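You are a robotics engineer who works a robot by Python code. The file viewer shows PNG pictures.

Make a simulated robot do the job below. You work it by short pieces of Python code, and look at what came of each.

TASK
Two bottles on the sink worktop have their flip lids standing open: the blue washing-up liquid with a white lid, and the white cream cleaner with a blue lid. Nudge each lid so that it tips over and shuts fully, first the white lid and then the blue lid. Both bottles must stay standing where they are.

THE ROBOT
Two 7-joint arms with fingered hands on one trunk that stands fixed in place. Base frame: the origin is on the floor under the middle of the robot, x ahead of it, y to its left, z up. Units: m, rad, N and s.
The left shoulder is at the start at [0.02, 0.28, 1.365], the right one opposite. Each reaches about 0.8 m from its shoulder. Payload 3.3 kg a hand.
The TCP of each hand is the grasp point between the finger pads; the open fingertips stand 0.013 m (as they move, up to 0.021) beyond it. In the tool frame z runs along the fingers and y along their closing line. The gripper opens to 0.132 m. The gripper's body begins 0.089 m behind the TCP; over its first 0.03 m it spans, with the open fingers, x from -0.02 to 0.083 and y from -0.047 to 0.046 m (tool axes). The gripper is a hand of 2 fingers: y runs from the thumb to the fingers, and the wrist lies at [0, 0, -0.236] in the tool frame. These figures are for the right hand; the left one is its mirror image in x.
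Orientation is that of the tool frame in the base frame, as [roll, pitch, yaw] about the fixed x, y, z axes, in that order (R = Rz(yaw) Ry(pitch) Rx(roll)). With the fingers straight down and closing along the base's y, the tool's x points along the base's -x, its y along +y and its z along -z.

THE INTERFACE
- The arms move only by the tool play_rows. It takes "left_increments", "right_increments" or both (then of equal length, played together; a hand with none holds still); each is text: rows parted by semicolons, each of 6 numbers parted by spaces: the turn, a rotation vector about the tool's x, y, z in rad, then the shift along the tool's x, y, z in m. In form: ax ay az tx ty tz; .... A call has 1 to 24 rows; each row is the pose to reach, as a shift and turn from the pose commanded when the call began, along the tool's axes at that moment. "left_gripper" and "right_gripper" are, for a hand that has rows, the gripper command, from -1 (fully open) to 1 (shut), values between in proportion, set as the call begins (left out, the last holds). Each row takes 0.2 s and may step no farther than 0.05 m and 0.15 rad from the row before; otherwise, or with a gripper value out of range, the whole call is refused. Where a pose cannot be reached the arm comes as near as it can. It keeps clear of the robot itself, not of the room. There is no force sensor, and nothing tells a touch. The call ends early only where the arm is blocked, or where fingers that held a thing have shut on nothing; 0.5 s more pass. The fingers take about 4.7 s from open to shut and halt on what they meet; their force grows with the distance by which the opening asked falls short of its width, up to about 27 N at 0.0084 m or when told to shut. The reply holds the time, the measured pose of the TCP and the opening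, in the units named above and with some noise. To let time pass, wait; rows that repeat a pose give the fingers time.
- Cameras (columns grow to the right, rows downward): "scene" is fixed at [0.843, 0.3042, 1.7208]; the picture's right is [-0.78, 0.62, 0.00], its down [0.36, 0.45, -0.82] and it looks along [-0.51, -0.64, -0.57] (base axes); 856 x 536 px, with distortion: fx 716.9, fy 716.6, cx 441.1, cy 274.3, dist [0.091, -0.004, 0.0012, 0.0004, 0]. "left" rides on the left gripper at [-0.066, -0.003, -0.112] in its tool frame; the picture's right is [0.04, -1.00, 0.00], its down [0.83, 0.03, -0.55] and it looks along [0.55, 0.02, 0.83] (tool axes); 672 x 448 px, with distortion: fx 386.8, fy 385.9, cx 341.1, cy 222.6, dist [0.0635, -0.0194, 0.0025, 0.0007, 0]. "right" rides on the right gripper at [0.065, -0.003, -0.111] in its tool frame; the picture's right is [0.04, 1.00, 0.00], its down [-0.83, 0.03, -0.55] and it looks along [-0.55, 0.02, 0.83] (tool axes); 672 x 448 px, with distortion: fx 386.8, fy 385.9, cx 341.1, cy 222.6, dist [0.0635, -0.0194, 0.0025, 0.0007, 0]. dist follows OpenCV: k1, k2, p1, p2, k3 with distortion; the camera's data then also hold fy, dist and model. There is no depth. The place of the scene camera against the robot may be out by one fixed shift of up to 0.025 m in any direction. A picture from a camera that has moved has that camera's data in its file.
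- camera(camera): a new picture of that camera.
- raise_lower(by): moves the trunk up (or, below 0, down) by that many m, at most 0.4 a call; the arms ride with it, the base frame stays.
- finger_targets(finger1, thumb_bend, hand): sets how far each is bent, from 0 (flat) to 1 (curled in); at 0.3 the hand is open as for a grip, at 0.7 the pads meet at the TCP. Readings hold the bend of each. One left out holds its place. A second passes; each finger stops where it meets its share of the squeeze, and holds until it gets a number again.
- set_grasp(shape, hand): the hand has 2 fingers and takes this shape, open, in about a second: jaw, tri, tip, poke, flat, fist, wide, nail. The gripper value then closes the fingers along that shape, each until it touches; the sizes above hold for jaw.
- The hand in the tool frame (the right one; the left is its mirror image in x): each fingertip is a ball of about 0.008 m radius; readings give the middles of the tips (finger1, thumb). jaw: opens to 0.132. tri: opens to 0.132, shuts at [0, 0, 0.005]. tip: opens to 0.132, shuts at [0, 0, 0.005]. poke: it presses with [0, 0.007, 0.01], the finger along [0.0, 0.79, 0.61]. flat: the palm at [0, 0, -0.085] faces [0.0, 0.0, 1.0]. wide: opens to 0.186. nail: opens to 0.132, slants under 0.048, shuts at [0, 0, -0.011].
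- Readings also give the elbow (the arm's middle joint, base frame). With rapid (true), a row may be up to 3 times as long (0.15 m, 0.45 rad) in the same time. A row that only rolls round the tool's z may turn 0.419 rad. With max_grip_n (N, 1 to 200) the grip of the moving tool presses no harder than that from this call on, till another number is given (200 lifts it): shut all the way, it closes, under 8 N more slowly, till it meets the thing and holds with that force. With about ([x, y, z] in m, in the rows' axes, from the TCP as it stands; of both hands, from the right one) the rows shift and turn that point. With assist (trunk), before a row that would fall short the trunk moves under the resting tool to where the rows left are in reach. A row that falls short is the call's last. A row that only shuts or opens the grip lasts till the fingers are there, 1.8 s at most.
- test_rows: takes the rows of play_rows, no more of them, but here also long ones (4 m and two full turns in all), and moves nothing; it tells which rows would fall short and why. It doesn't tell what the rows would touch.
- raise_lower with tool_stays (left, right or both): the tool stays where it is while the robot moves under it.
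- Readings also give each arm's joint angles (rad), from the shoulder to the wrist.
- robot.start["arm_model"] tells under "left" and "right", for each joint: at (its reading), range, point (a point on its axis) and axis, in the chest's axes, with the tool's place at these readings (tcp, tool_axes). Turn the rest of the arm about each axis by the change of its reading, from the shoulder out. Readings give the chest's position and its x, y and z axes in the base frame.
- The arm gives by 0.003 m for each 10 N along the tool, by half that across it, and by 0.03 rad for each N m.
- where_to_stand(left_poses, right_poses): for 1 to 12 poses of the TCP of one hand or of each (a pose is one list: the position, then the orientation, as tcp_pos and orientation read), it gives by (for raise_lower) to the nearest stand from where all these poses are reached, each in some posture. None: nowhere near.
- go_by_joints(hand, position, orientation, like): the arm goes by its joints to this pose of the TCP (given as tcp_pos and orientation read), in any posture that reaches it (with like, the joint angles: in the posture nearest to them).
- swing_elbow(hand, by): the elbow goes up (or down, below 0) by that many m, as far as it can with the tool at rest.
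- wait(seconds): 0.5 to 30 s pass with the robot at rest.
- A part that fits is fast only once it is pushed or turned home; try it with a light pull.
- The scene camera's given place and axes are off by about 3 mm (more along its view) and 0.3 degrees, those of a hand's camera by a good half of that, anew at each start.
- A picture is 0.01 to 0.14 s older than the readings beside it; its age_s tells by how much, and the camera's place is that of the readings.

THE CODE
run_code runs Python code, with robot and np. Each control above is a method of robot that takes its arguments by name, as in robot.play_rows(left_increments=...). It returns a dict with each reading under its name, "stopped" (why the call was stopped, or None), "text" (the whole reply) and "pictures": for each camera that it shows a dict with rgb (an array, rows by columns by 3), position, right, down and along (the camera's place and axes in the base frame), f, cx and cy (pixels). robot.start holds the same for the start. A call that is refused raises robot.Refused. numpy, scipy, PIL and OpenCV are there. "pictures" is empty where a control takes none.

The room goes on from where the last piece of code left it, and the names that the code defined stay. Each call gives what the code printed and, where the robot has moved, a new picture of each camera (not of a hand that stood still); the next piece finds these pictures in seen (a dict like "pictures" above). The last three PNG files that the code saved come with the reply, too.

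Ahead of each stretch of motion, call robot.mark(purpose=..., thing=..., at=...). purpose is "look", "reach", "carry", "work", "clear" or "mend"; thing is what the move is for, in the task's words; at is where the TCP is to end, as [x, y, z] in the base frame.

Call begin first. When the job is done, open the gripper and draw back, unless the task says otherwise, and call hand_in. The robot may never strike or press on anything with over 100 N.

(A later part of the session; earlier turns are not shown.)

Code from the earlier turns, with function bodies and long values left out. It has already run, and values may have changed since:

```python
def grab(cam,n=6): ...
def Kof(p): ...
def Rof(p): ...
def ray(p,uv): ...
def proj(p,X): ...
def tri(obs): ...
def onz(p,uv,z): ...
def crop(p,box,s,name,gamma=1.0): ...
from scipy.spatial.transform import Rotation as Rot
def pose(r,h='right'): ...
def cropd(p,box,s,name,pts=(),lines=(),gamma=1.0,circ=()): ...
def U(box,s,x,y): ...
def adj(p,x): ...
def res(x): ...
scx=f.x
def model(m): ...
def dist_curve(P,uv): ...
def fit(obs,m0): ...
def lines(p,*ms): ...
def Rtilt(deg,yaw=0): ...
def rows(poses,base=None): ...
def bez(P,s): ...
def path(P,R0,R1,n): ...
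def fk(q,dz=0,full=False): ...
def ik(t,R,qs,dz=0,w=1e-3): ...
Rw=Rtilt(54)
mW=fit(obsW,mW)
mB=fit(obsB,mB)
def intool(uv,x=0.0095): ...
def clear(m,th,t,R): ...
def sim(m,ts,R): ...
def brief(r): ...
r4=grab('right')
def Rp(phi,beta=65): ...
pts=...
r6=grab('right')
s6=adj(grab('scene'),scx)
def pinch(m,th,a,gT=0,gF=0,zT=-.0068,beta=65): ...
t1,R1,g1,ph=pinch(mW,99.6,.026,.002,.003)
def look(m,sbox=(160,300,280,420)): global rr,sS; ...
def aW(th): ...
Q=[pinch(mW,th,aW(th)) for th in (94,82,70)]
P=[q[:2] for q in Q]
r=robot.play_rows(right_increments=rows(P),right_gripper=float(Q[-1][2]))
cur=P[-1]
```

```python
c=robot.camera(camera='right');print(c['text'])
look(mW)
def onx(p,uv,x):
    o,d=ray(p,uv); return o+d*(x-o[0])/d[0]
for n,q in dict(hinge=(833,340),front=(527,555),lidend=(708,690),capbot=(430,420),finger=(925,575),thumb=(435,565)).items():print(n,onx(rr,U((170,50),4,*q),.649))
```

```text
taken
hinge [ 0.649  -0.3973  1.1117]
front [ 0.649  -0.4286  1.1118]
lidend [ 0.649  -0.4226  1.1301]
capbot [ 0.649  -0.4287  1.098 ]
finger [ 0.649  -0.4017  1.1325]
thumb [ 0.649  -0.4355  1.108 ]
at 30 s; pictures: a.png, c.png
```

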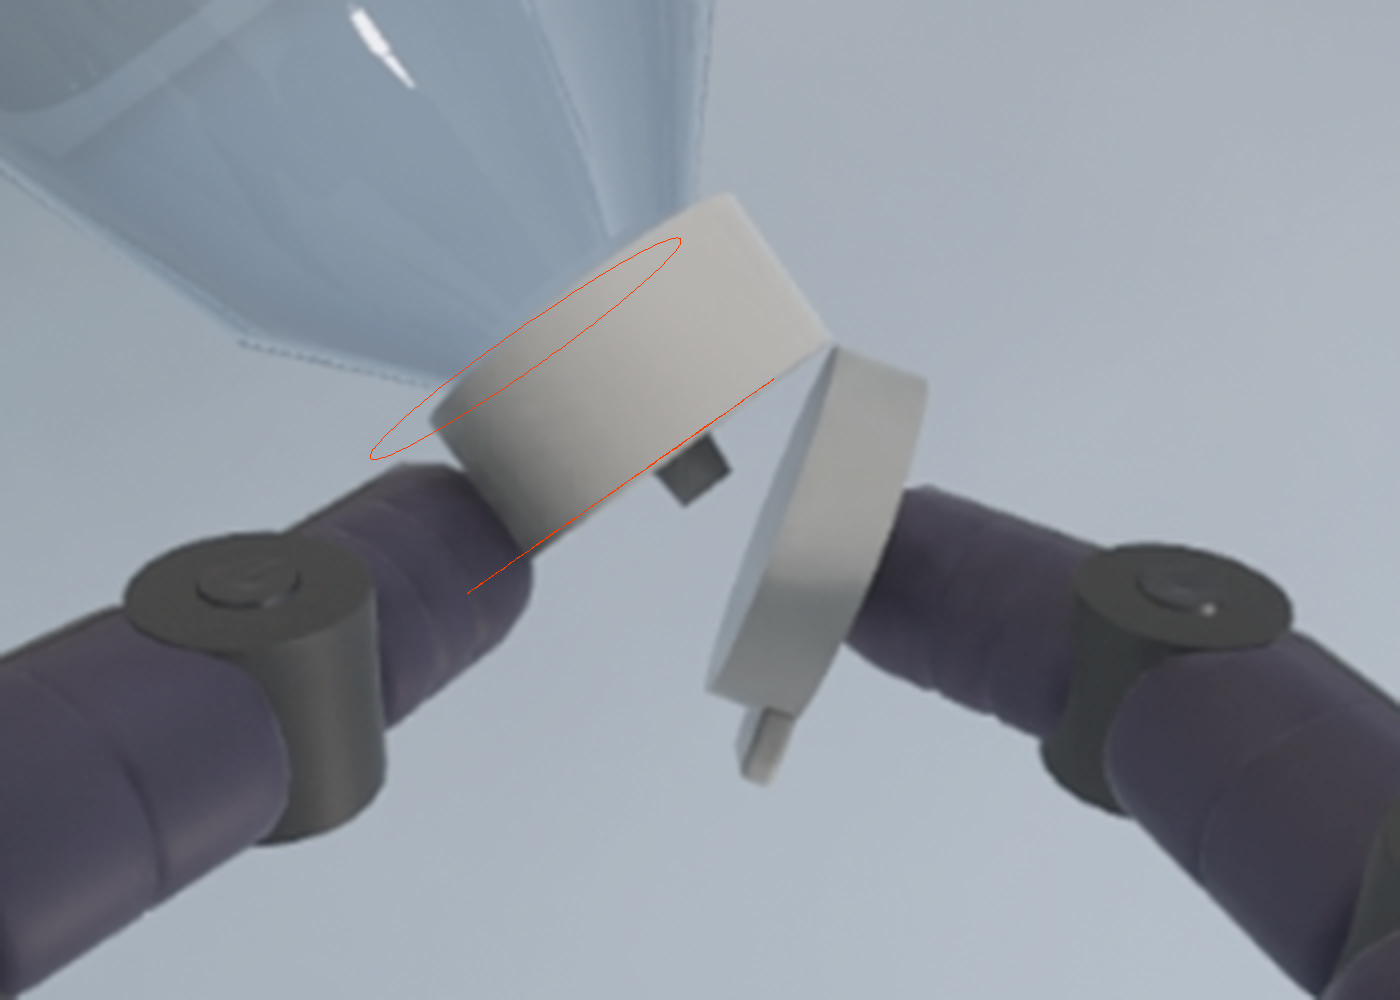

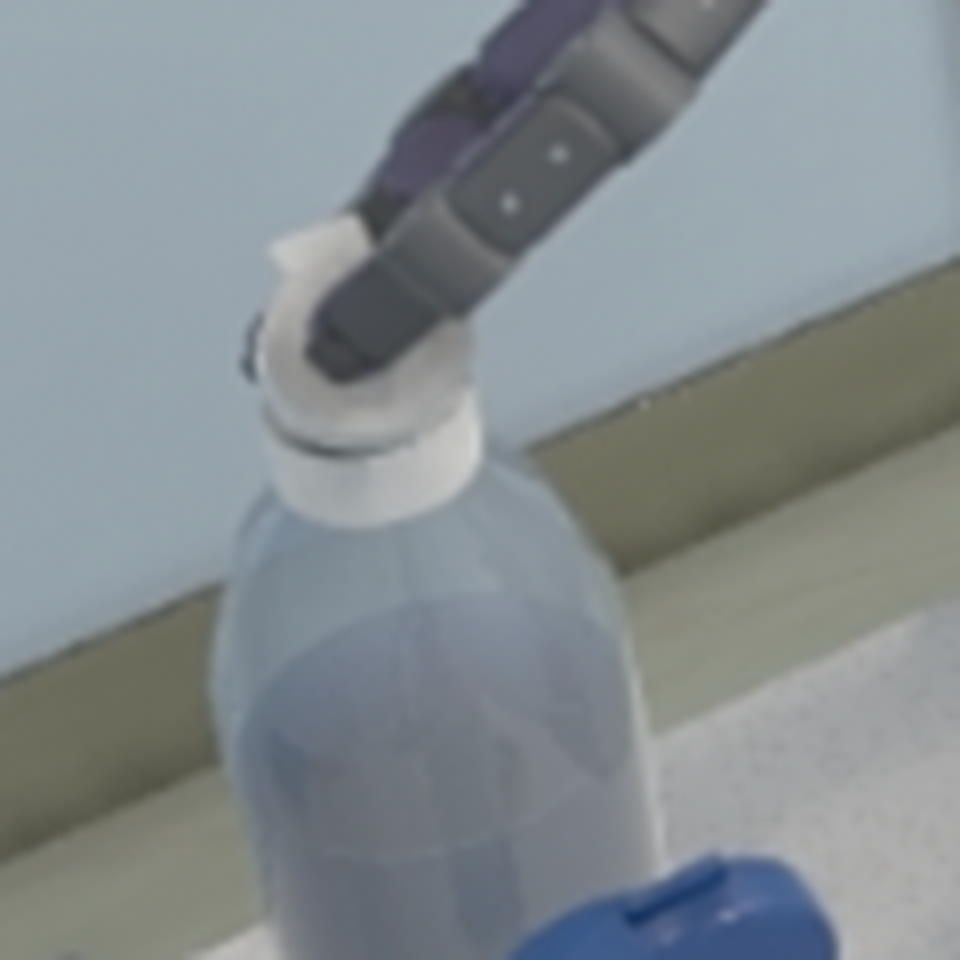

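```python
def fpos(th,a,n=.0145):
    th=np.radians(th);return np.array([0,-a*np.cos(th)+n*np.sin(th),a*np.sin(th)+n*np.cos(th)])
f0=fpos(36,.0158)
P=[(cur[0]+fpos(th,.012+.0038*th/36)-f0,cur[1]) for th in(30,22,14,6,0)]
P+=[(P[-1][0]+[0,0,-.0007],cur[1])]
robot.mark(purpose="work",thing="white lid of the blue washing-up liquid",at=P[-1][0].tolist())
r=robot.play_rows(right_increments=rows(P));cur=P[-1];brief(r);print(cur[0],r['right_gripper_width'],r['right_bend'])
look(mW)
```

```text
{'stopped': None, 'time': 32.2, 'right_tcp_pos': [0.6453, -0.4277, 1.1167], 'right_orientation': [2.088, 0.816, 2.234], 'right_fingertips': [[-0.0001, 0.0292, 0.0052], [0.0001, -0.0296, 0.005]], 'right_joint angles': [0.808, 0.969, -0.864, 1.262, -0.279, -0.003, 0.267]}
[ 0.645  -0.4284  1.1168] 0.0407 [0.57, 0.58]
at 32 s; pictures: scene, right, a.png, c.png
```

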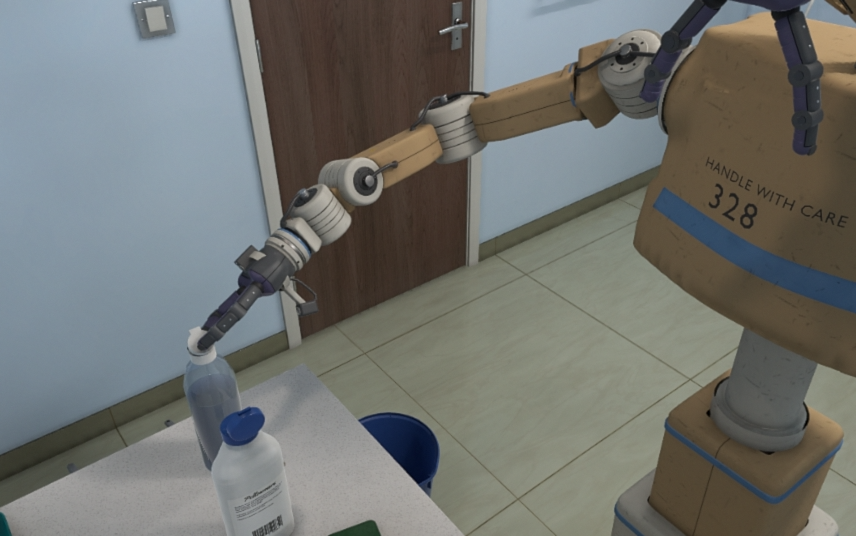

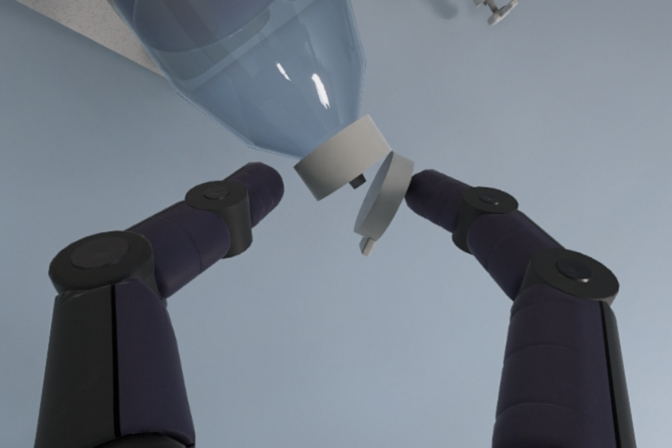

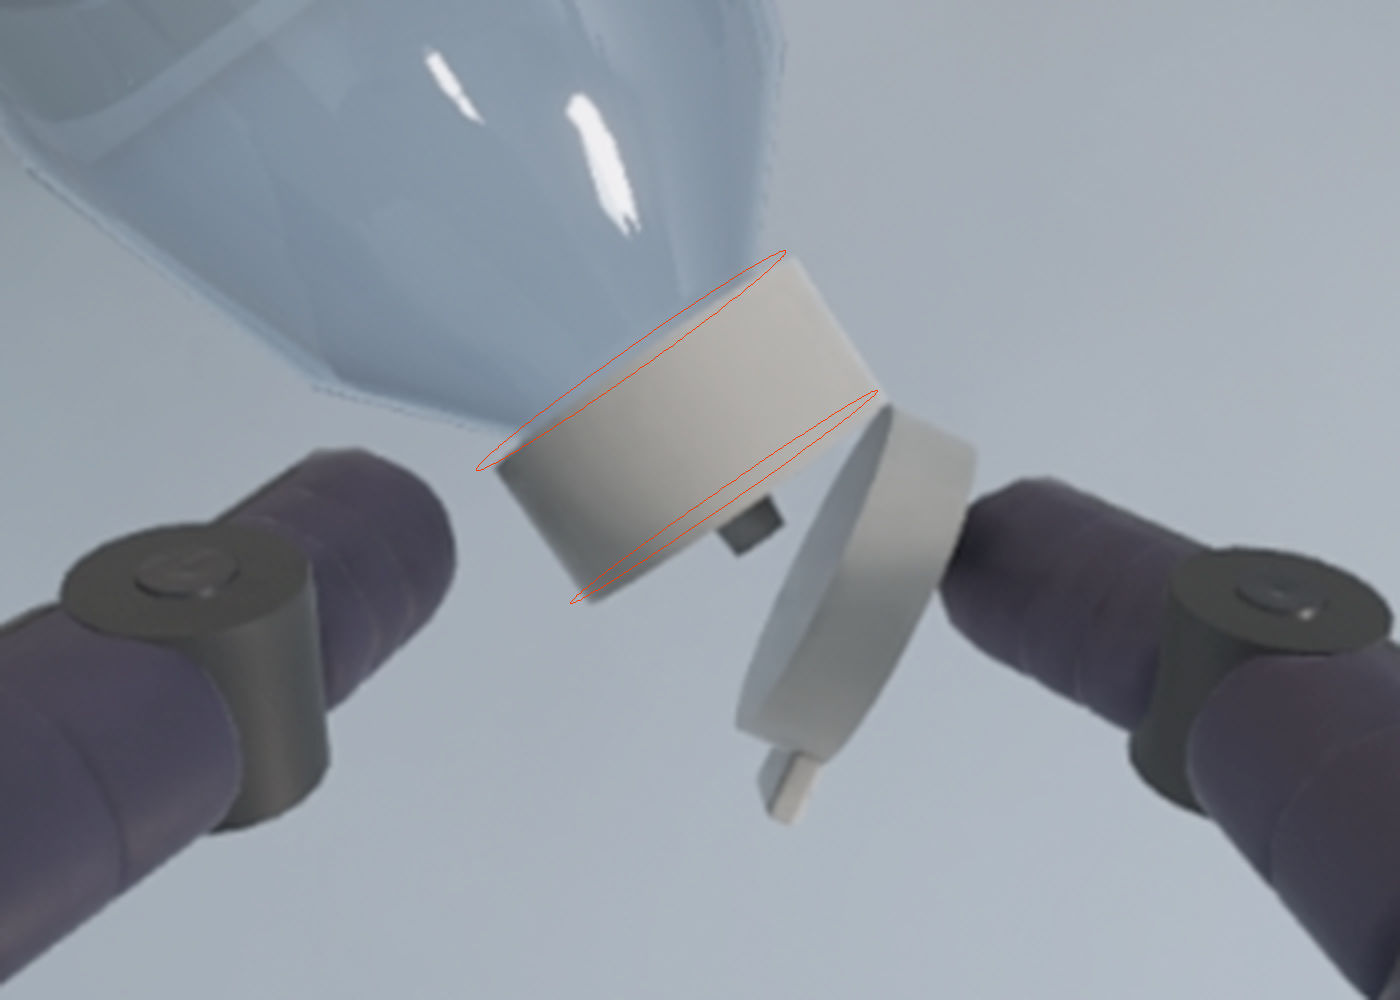

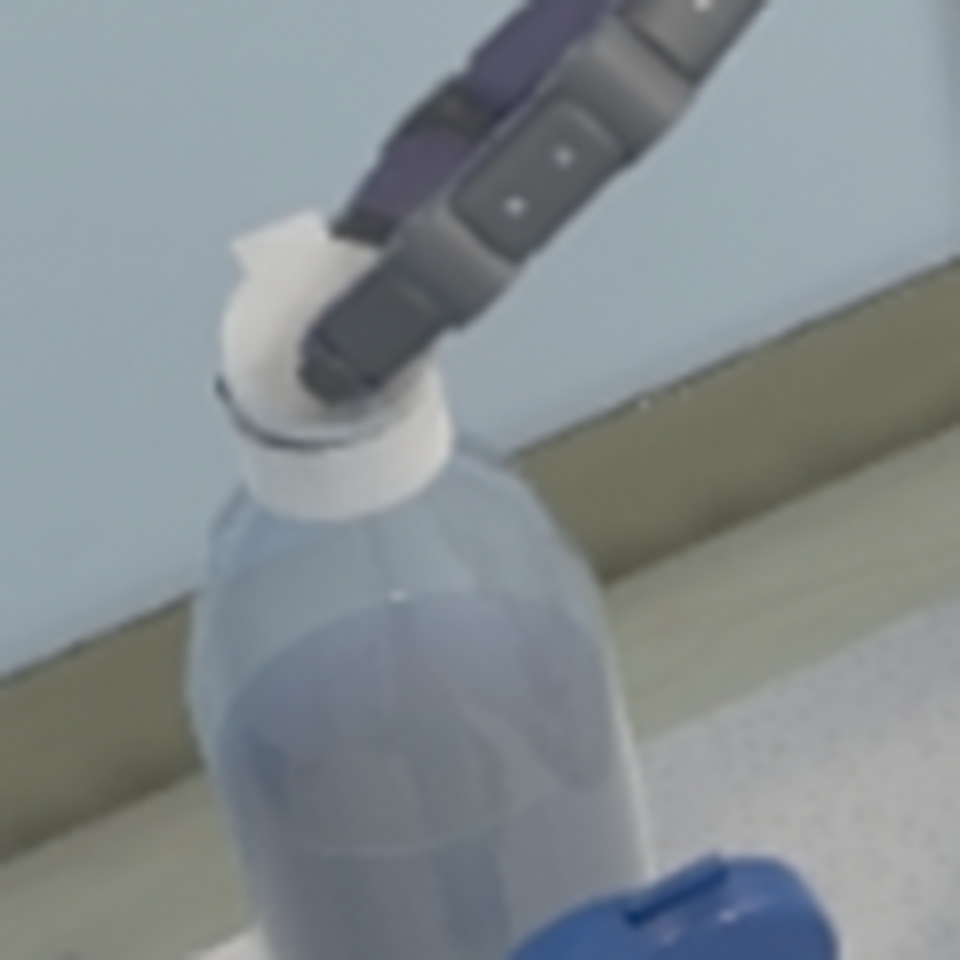

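```python
for n,q in dict(hinge=(888,405),front=(590,603),lidend=(737,724)).items():print(n,onx(rr,U((170,50),4,*q),.650))
Hh=np.array([.650,-.4022,1.1119]);ft=np.array([0,.029,.0052]);R=cur[1]
print(cur[0]+R@ft-Hh)
W=[(31,.015,.018),(31,.019,.0178),(30,.022,.017),(25,.022,.0154),(18,.0215,.015),(11,.021,.015),(5,.0205,.015),(1,.020,.0148),(0,.0198,.0142)]
P=[(Hh+fpos(*w)-R@ft,R) for w in W]
robot.mark(purpose="work",thing="white lid of the blue washing-up liquid",at=P[-1][0].tolist())
r=robot.play_rows(right_increments=rows(P));cur=P[-1];brief(r);print(cur[0],r['right_gripper_width'],r['right_bend'])
look(mW)
```

```text
hinge [ 0.65   -0.4028  1.1131]
front [ 0.65   -0.4333  1.1125]
lidend [ 0.65   -0.4289  1.1286]
[-0.0003 -0.0017  0.0205]
{'stopped': None, 'time': 34.5, 'right_tcp_pos': [0.6448, -0.4463, 1.113], 'right_orientation': [2.08, 0.814, 2.229], 'right_fingertips': [[-0.0006, 0.0287, 0.0055], [0.0001, -0.0296, 0.005]], 'right_joint angles': [0.812, 0.967, -0.862, 1.18, -0.279, 0.077, 0.244]}
[ 0.6453 -0.4465  1.1105] 0.0406 [0.57, 0.58]
at 34 s; pictures: scene, right, a.png, c.png
```

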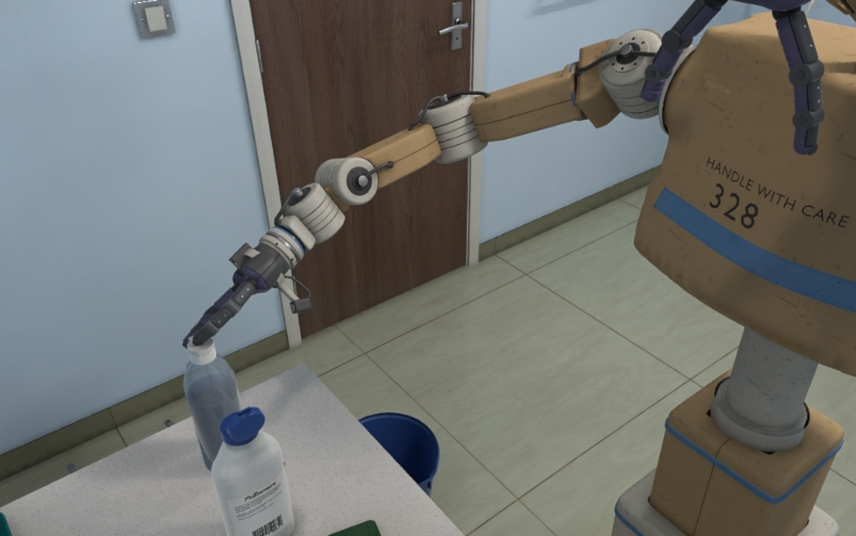

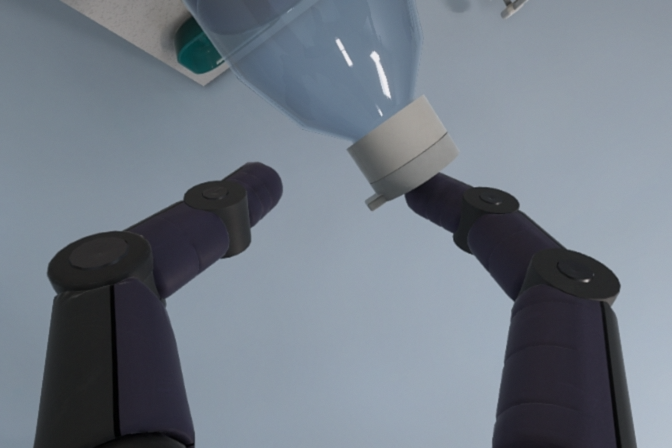

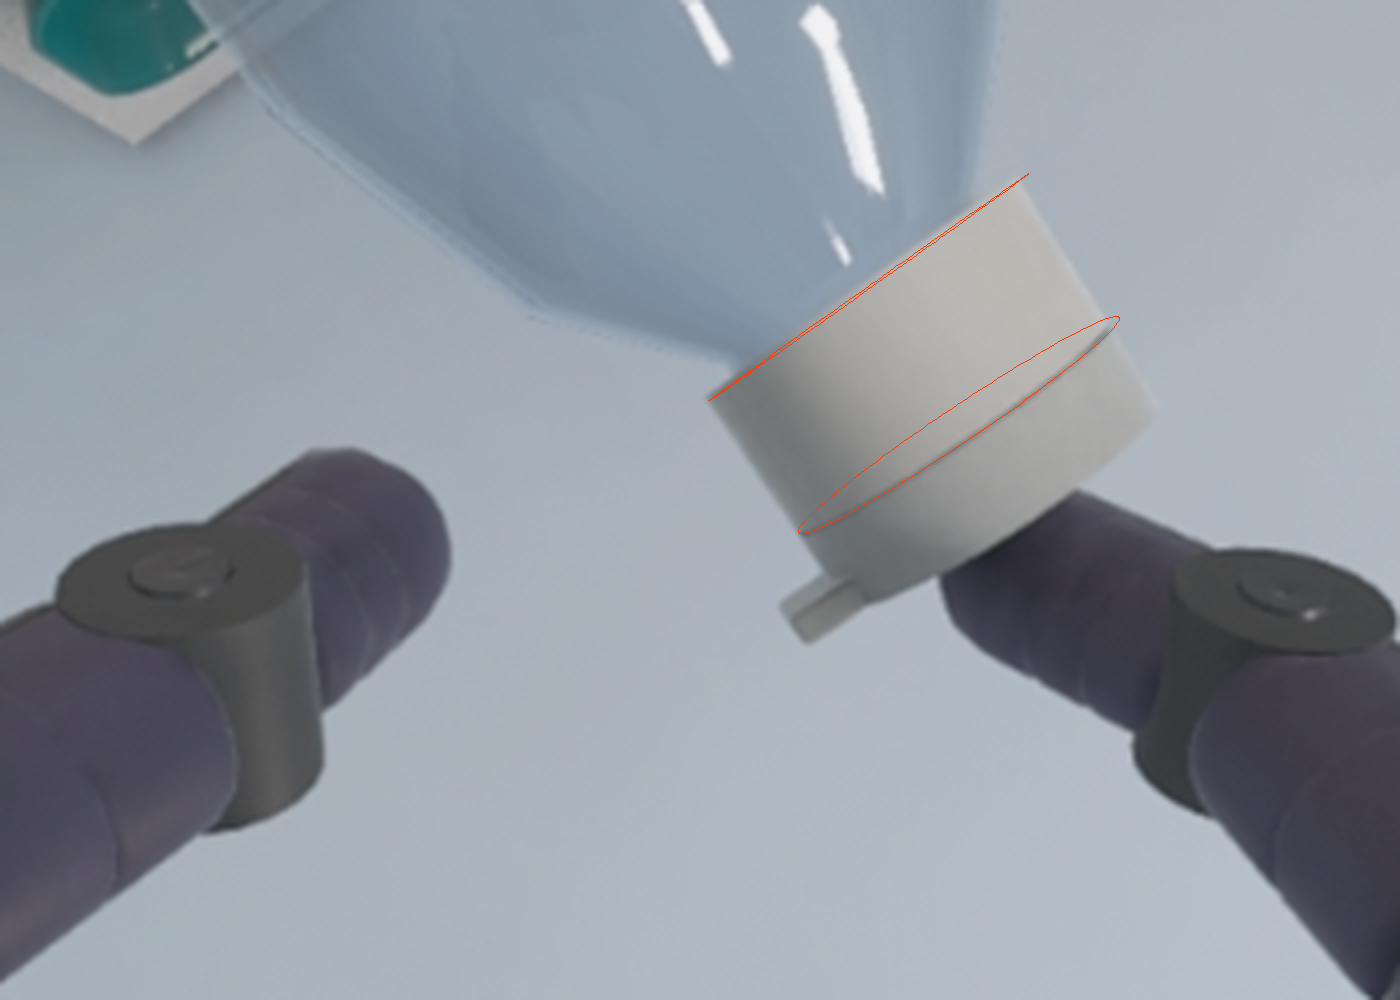

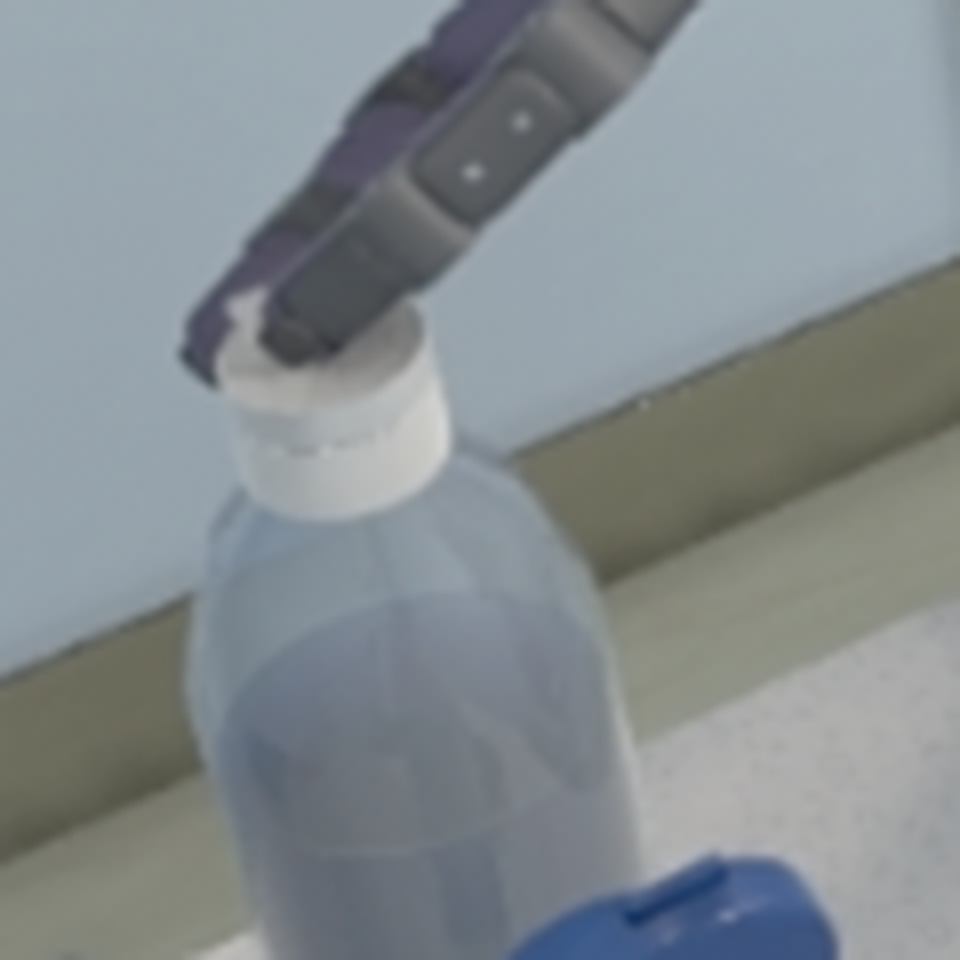

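```python
rPress=rr
P=path([cur[0],cur[0]+[0,0,.016],np.array([.612,-.435,1.127])],cur[1],cur[1],7)
robot.mark(purpose="clear",thing="white lid of the blue washing-up liquid",at=P[-1][0].tolist())
r=robot.play_rows(right_increments=rows(P));cur=P[-1];brief(r)
rr=grab('right');u,v=proj(rr,mW[:3])[0].astype(int);crop(rr,(u-65,v-60,u+65,v+60),9,'a.png')
crop(rPress,(335,90,470,215),9,'b.png')
for th,a in[(98,.033),(85,.032),(70,.031),(55,.0295),(40,.028),(20,.026),(0,.024)]:
    p=pinch(mB,th,a,zT=-.008);print(th,p[0],p[2:])
```

```text
{'stopped': None, 'time': 36.2, 'right_tcp_pos': [0.6113, -0.436, 1.1255], 'right_orientation': [2.085, 0.814, 2.232], 'right_fingertips': [[-0.0003, 0.0278, 0.0053], [0.0001, -0.0296, 0.005]], 'right_joint angles': [0.738, 1.108, -0.874, 1.443, -0.223, -0.035, 0.353]}
98 [ 0.665  -0.264   1.1275] (np.float64(0.0616642830453592), np.float64(31.069020880803464))
85 [ 0.665  -0.268   1.1288] (np.float64(0.13510225992792213), np.float64(35.79019428098196))
70 [ 0.6649 -0.2726  1.1292] (np.float64(0.2315480561930332), np.float64(40.898049550886626))
55 [ 0.6648 -0.2769  1.1283] (np.float64(0.34094080447084574), np.float64(44.9184263483773))
40 [ 0.6647 -0.2807  1.1264] (np.float64(0.45577917510997323), np.float64(47.89063702258716))
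20 [ 0.6647 -0.2845  1.123 ] (np.float64(0.6097389463962234), np.float64(49.387312400814295))
0 [ 0.6646 -0.2868  1.1189] (np.float64(0.7515135002922791), np.float64(46.26955312011732))
at 36 s; pictures: scene, right, a.png, b.png
```

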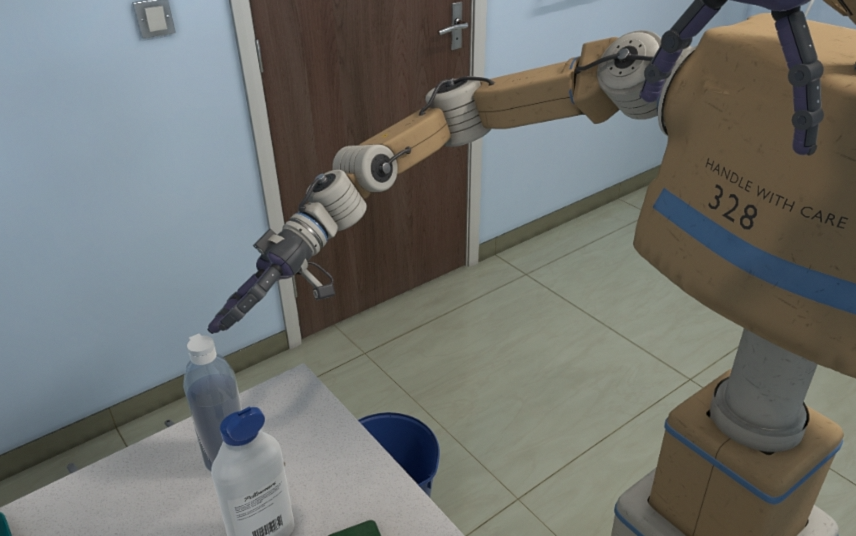

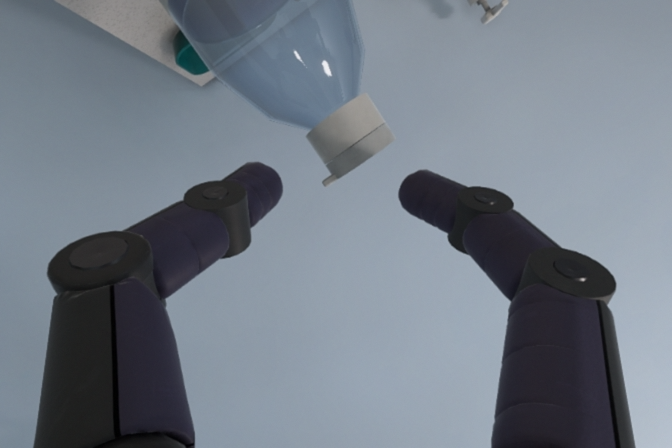

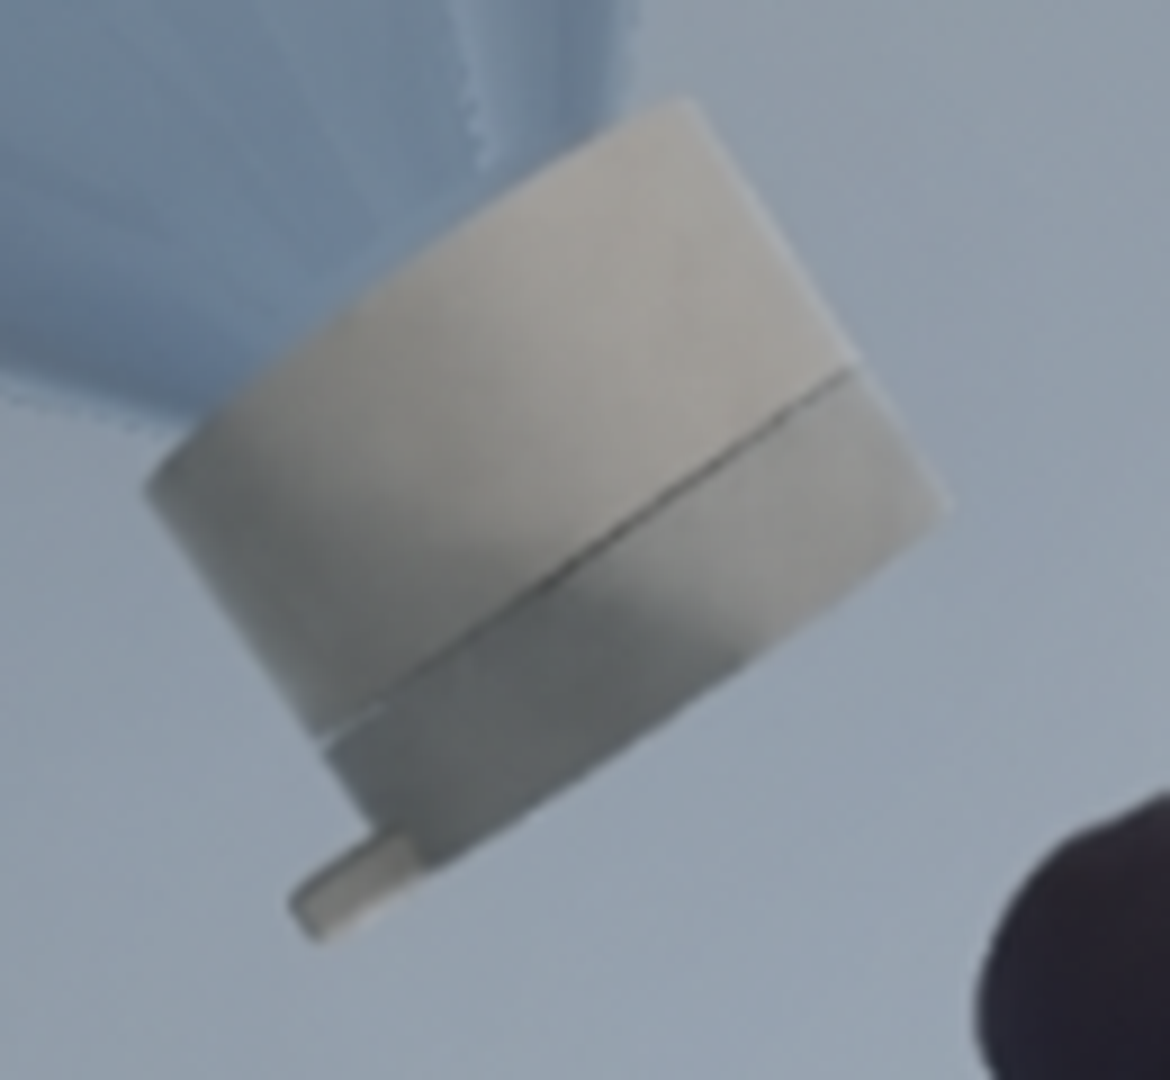

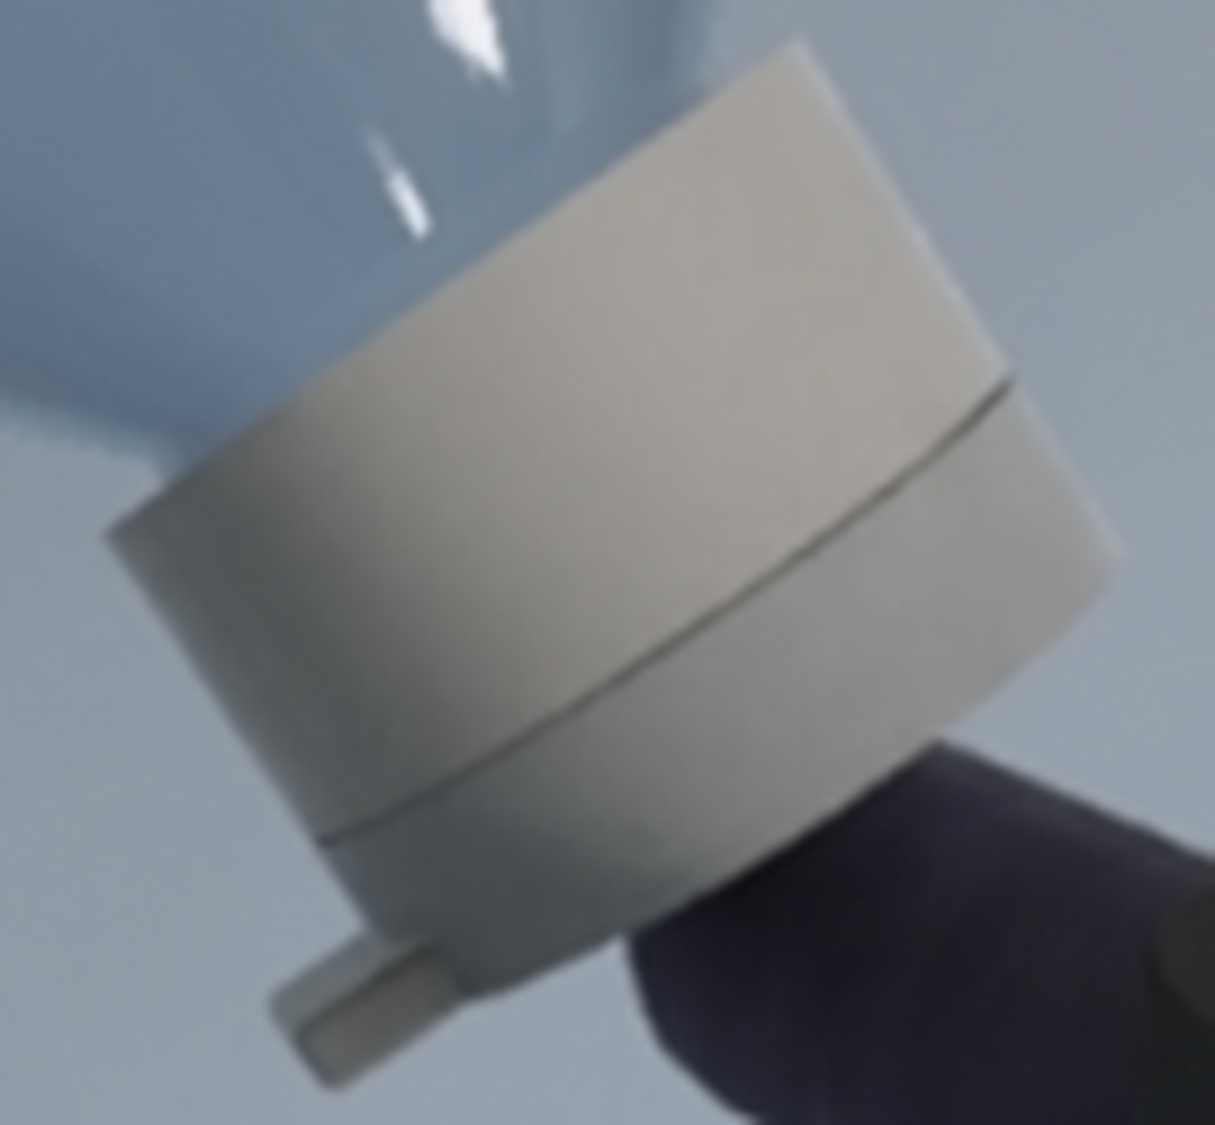

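```python
cropd(r4,(500,80,672,280),6,'a.png',lines=lines(r4,mB),gamma=.6)
cropd(r6,(540,0,672,110),6,'b.png',lines=lines(r6,mB),gamma=.6)
t1,R1,g1,ph=pinch(mB,98,.034,.004,.004,zT=-.008);print(t1,g1,ph)
P=path([cur[0],(.595,-.36,1.127),(.595,t1[1],t1[2]),(.615,t1[1],t1[2]),t1],cur[1],R1,18)
for p in P:print(p[0])
print(robot.test_rows(right_increments=rows(P+[pinch(mB,55,.03)[:2],pinch(mB,0,.024)[:2]]))['text'])
```

```text
[ 0.665  -0.2639  1.1278] -0.048130516542365775 28.53591454372859
[ 0.6114 -0.4323  1.127 ]
[ 0.6098 -0.4246  1.127 ]
[ 0.6075 -0.4123  1.127 ]
[ 0.6051 -0.396   1.1271]
[ 0.6029 -0.3768  1.1271]
[ 0.6015 -0.3559  1.1272]
[ 0.6012 -0.3349  1.1273]
[ 0.6025 -0.3154  1.1274]
[ 0.6054 -0.2986  1.1276]
[ 0.6102 -0.2853  1.1276]
[ 0.6167 -0.2758  1.1277]
[ 0.6246 -0.2696  1.1278]
[ 0.6334 -0.2662  1.1278]
[ 0.6426 -0.2646  1.1278]
[ 0.6512 -0.264   1.1278]
[ 0.6584 -0.2639  1.1278]
[ 0.6633 -0.2639  1.1278]
[ 0.665  -0.2639  1.1278]
every row is in reach
right fingertips at the last pose, as now bent (base frame): [[0.669, -0.265, 1.138], [0.669, -0.306, 1.098]]
at 36 s; pictures: scene, a.png, b.png
```

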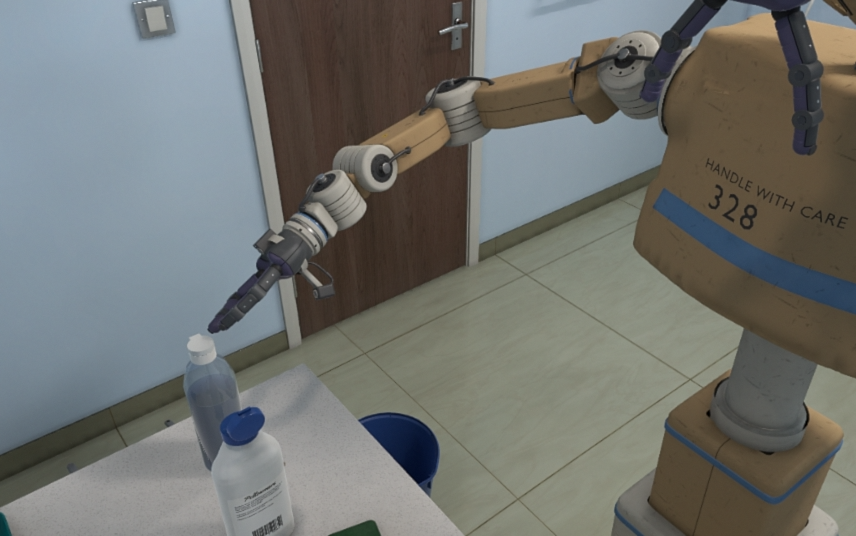

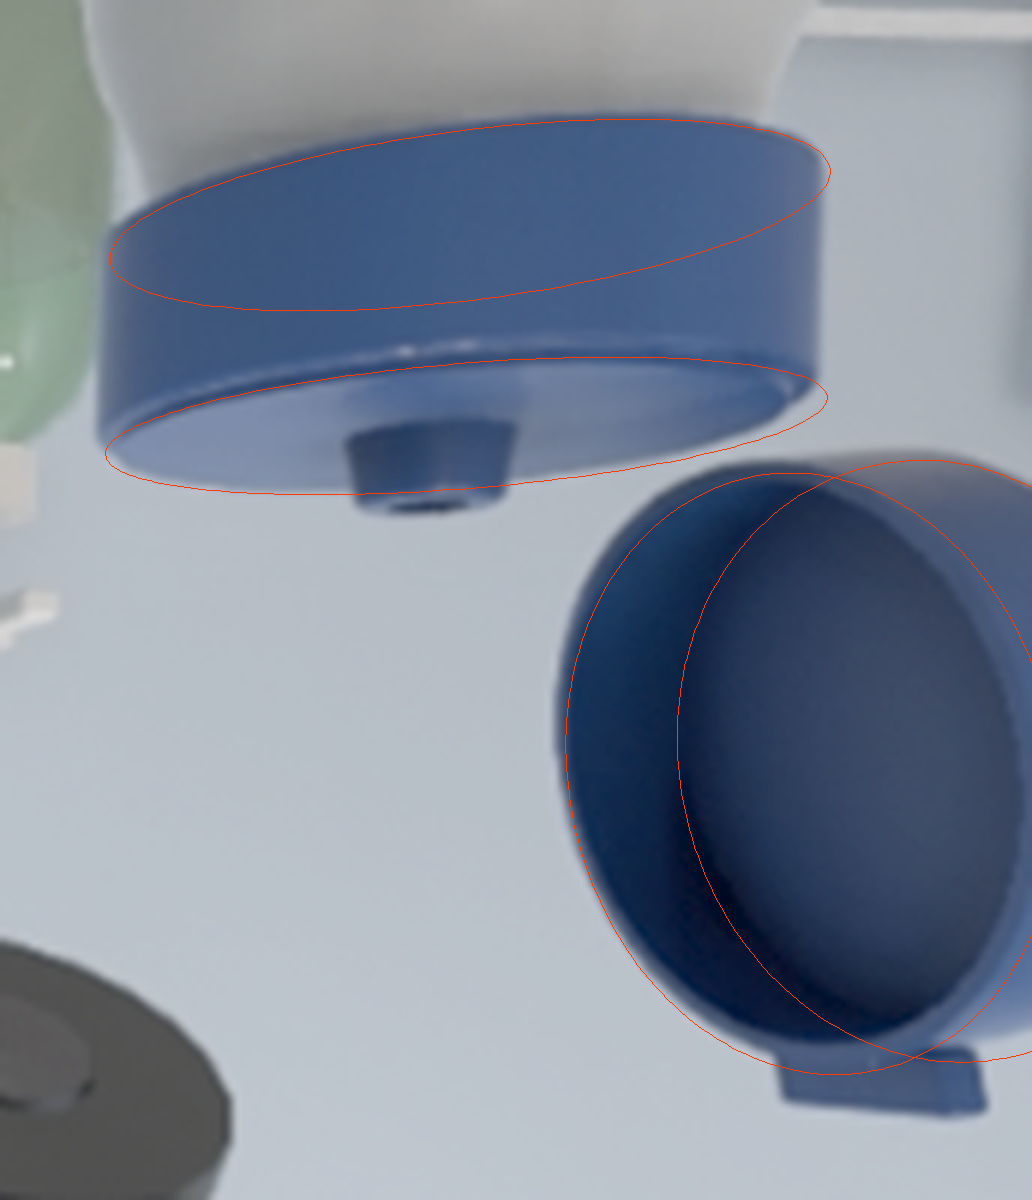

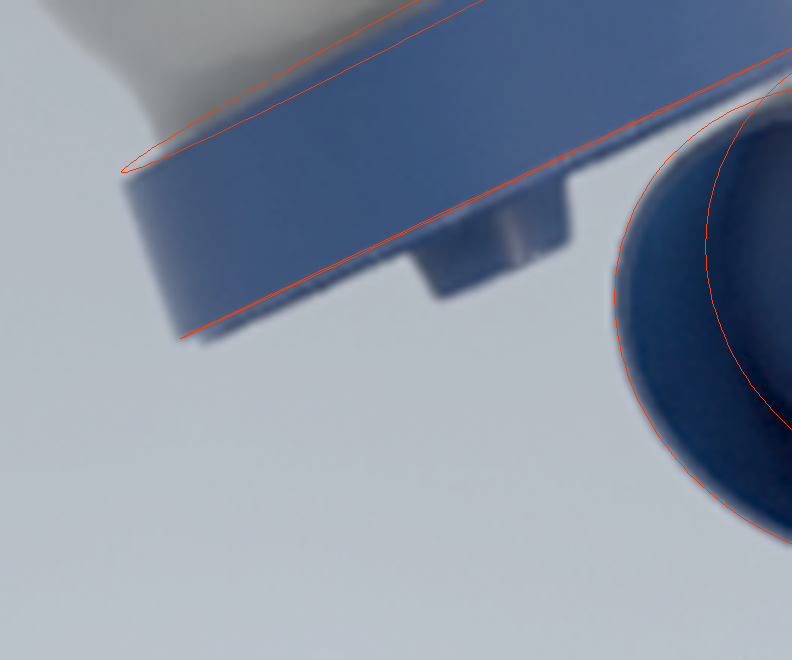

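```python
t1,R1,g1,ph=pinch(mB,98,.034,.003,.0035,zT=-.0075)
P=path([cur[0],(.600,-.36,1.127),(.600,t1[1],t1[2]),(.615,t1[1],t1[2]),t1],cur[1],R1,18)
robot.mark(purpose="reach",thing="blue lid of the white cream cleaner",at=t1.tolist())
r=robot.play_rows(right_increments=rows(P),right_gripper=float(g1));cur=P[-1];brief(r);print(t1,r['right_gripper_width'],r['right_bend'])
sb=(190,365,310,485);look(mB,sb)
```

```text
{'stopped': None, 'time': 40.0, 'right_tcp_pos': [0.6643, -0.2628, 1.1291], 'right_orientation': [2.223, 0.916, 2.338], 'right_fingertips': [[-0.0002, 0.0426, 0.0048], [0.0001, -0.0435, 0.0055]], 'right_joint angles': [0.904, 0.696, -0.977, 1.478, -0.23, -0.541, 0.166]}
[ 0.665  -0.2636  1.1281] 0.0678 [0.49, 0.49]
at 40 s; pictures: scene, right, a.png, c.png
```

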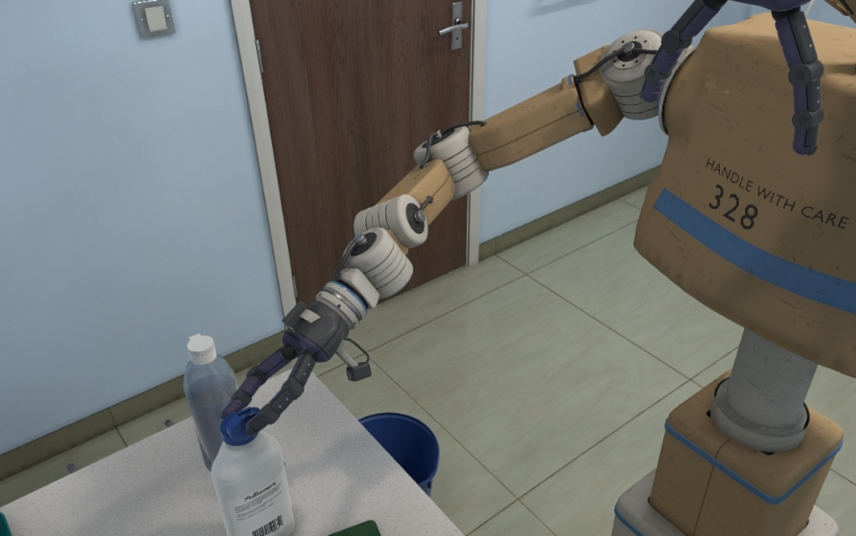

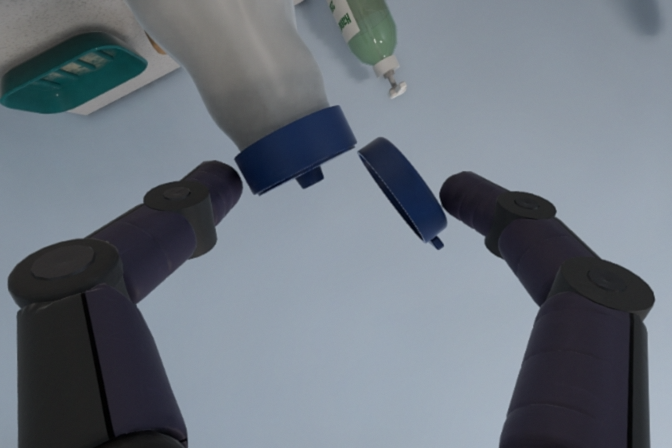

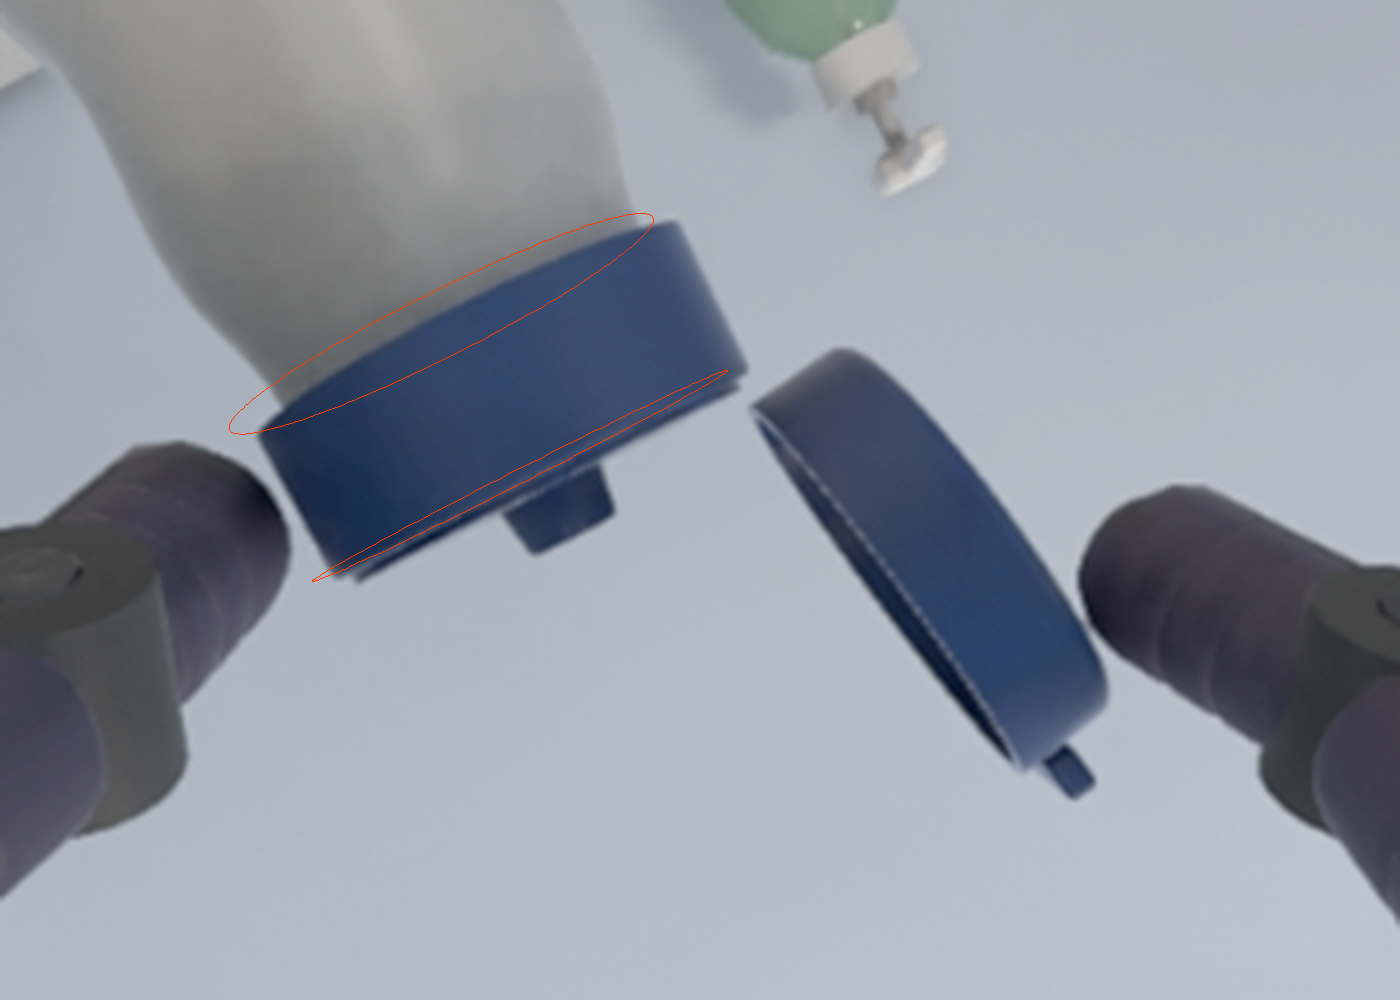

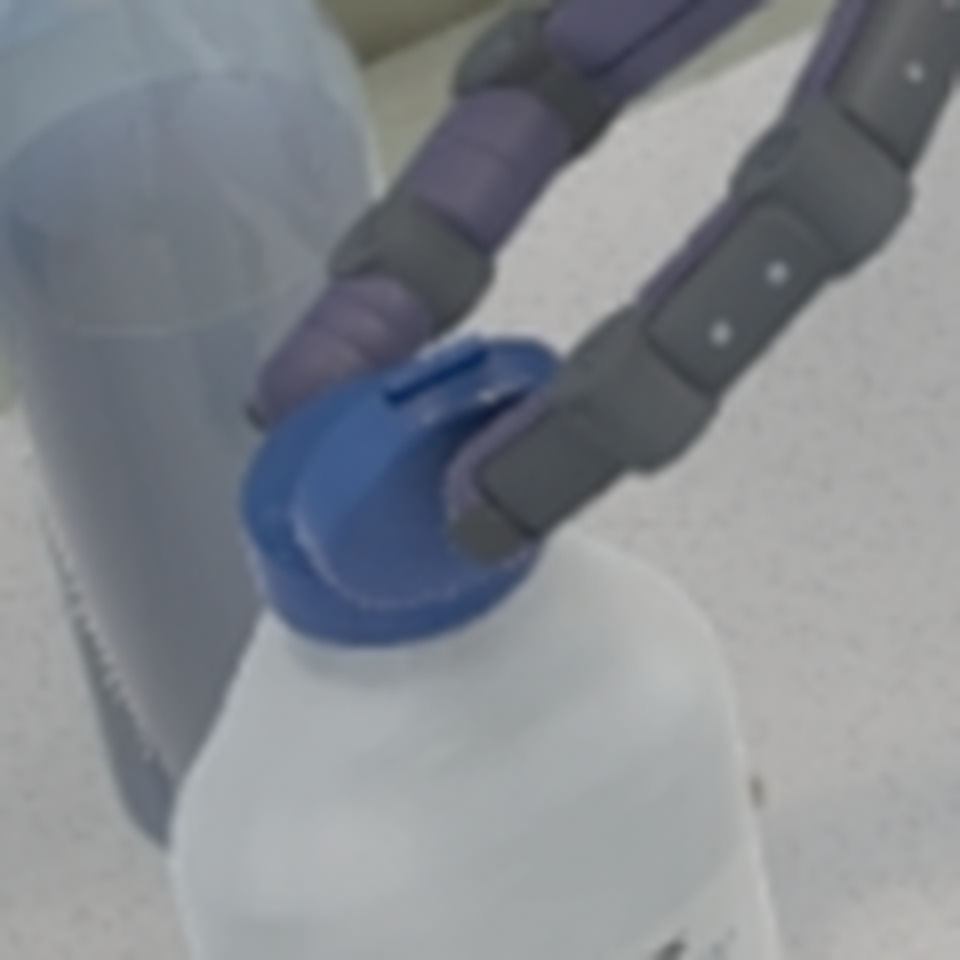

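```python
def aB(th): return .024+.0095*th/98
Q=[pinch(mB,th,aB(th),zT=-.008) for th in (91,79,67,56,46)]
P=[q[:2] for q in Q];gB=pinch(mB,62,aB(62),zT=-.008)[2]
robot.mark(purpose="work",thing="blue lid of the white cream cleaner",at=P[-1][0].tolist())
r=robot.play_rows(right_increments=rows(P),right_gripper=float(gB));cur=P[-1];brief(r);print(gB,r['right_gripper_width'],r['right_bend'])
grab('right',4);look(mB,sb)
```

```text
{'stopped': None, 'time': 41.5, 'right_tcp_pos': [0.6641, -0.2803, 1.1268], 'right_orientation': [1.952, 0.671, 2.139], 'right_fingertips': [[-0.0001, 0.0239, 0.0055], [0.0001, -0.0269, 0.0038]], 'right_joint angles': [0.805, 0.726, -0.86, 1.412, -0.209, -0.295, 0.349]}
0.28972820773111474 0.0371 [0.6, 0.58]
at 42 s; pictures: scene, right, a.png, c.png
```

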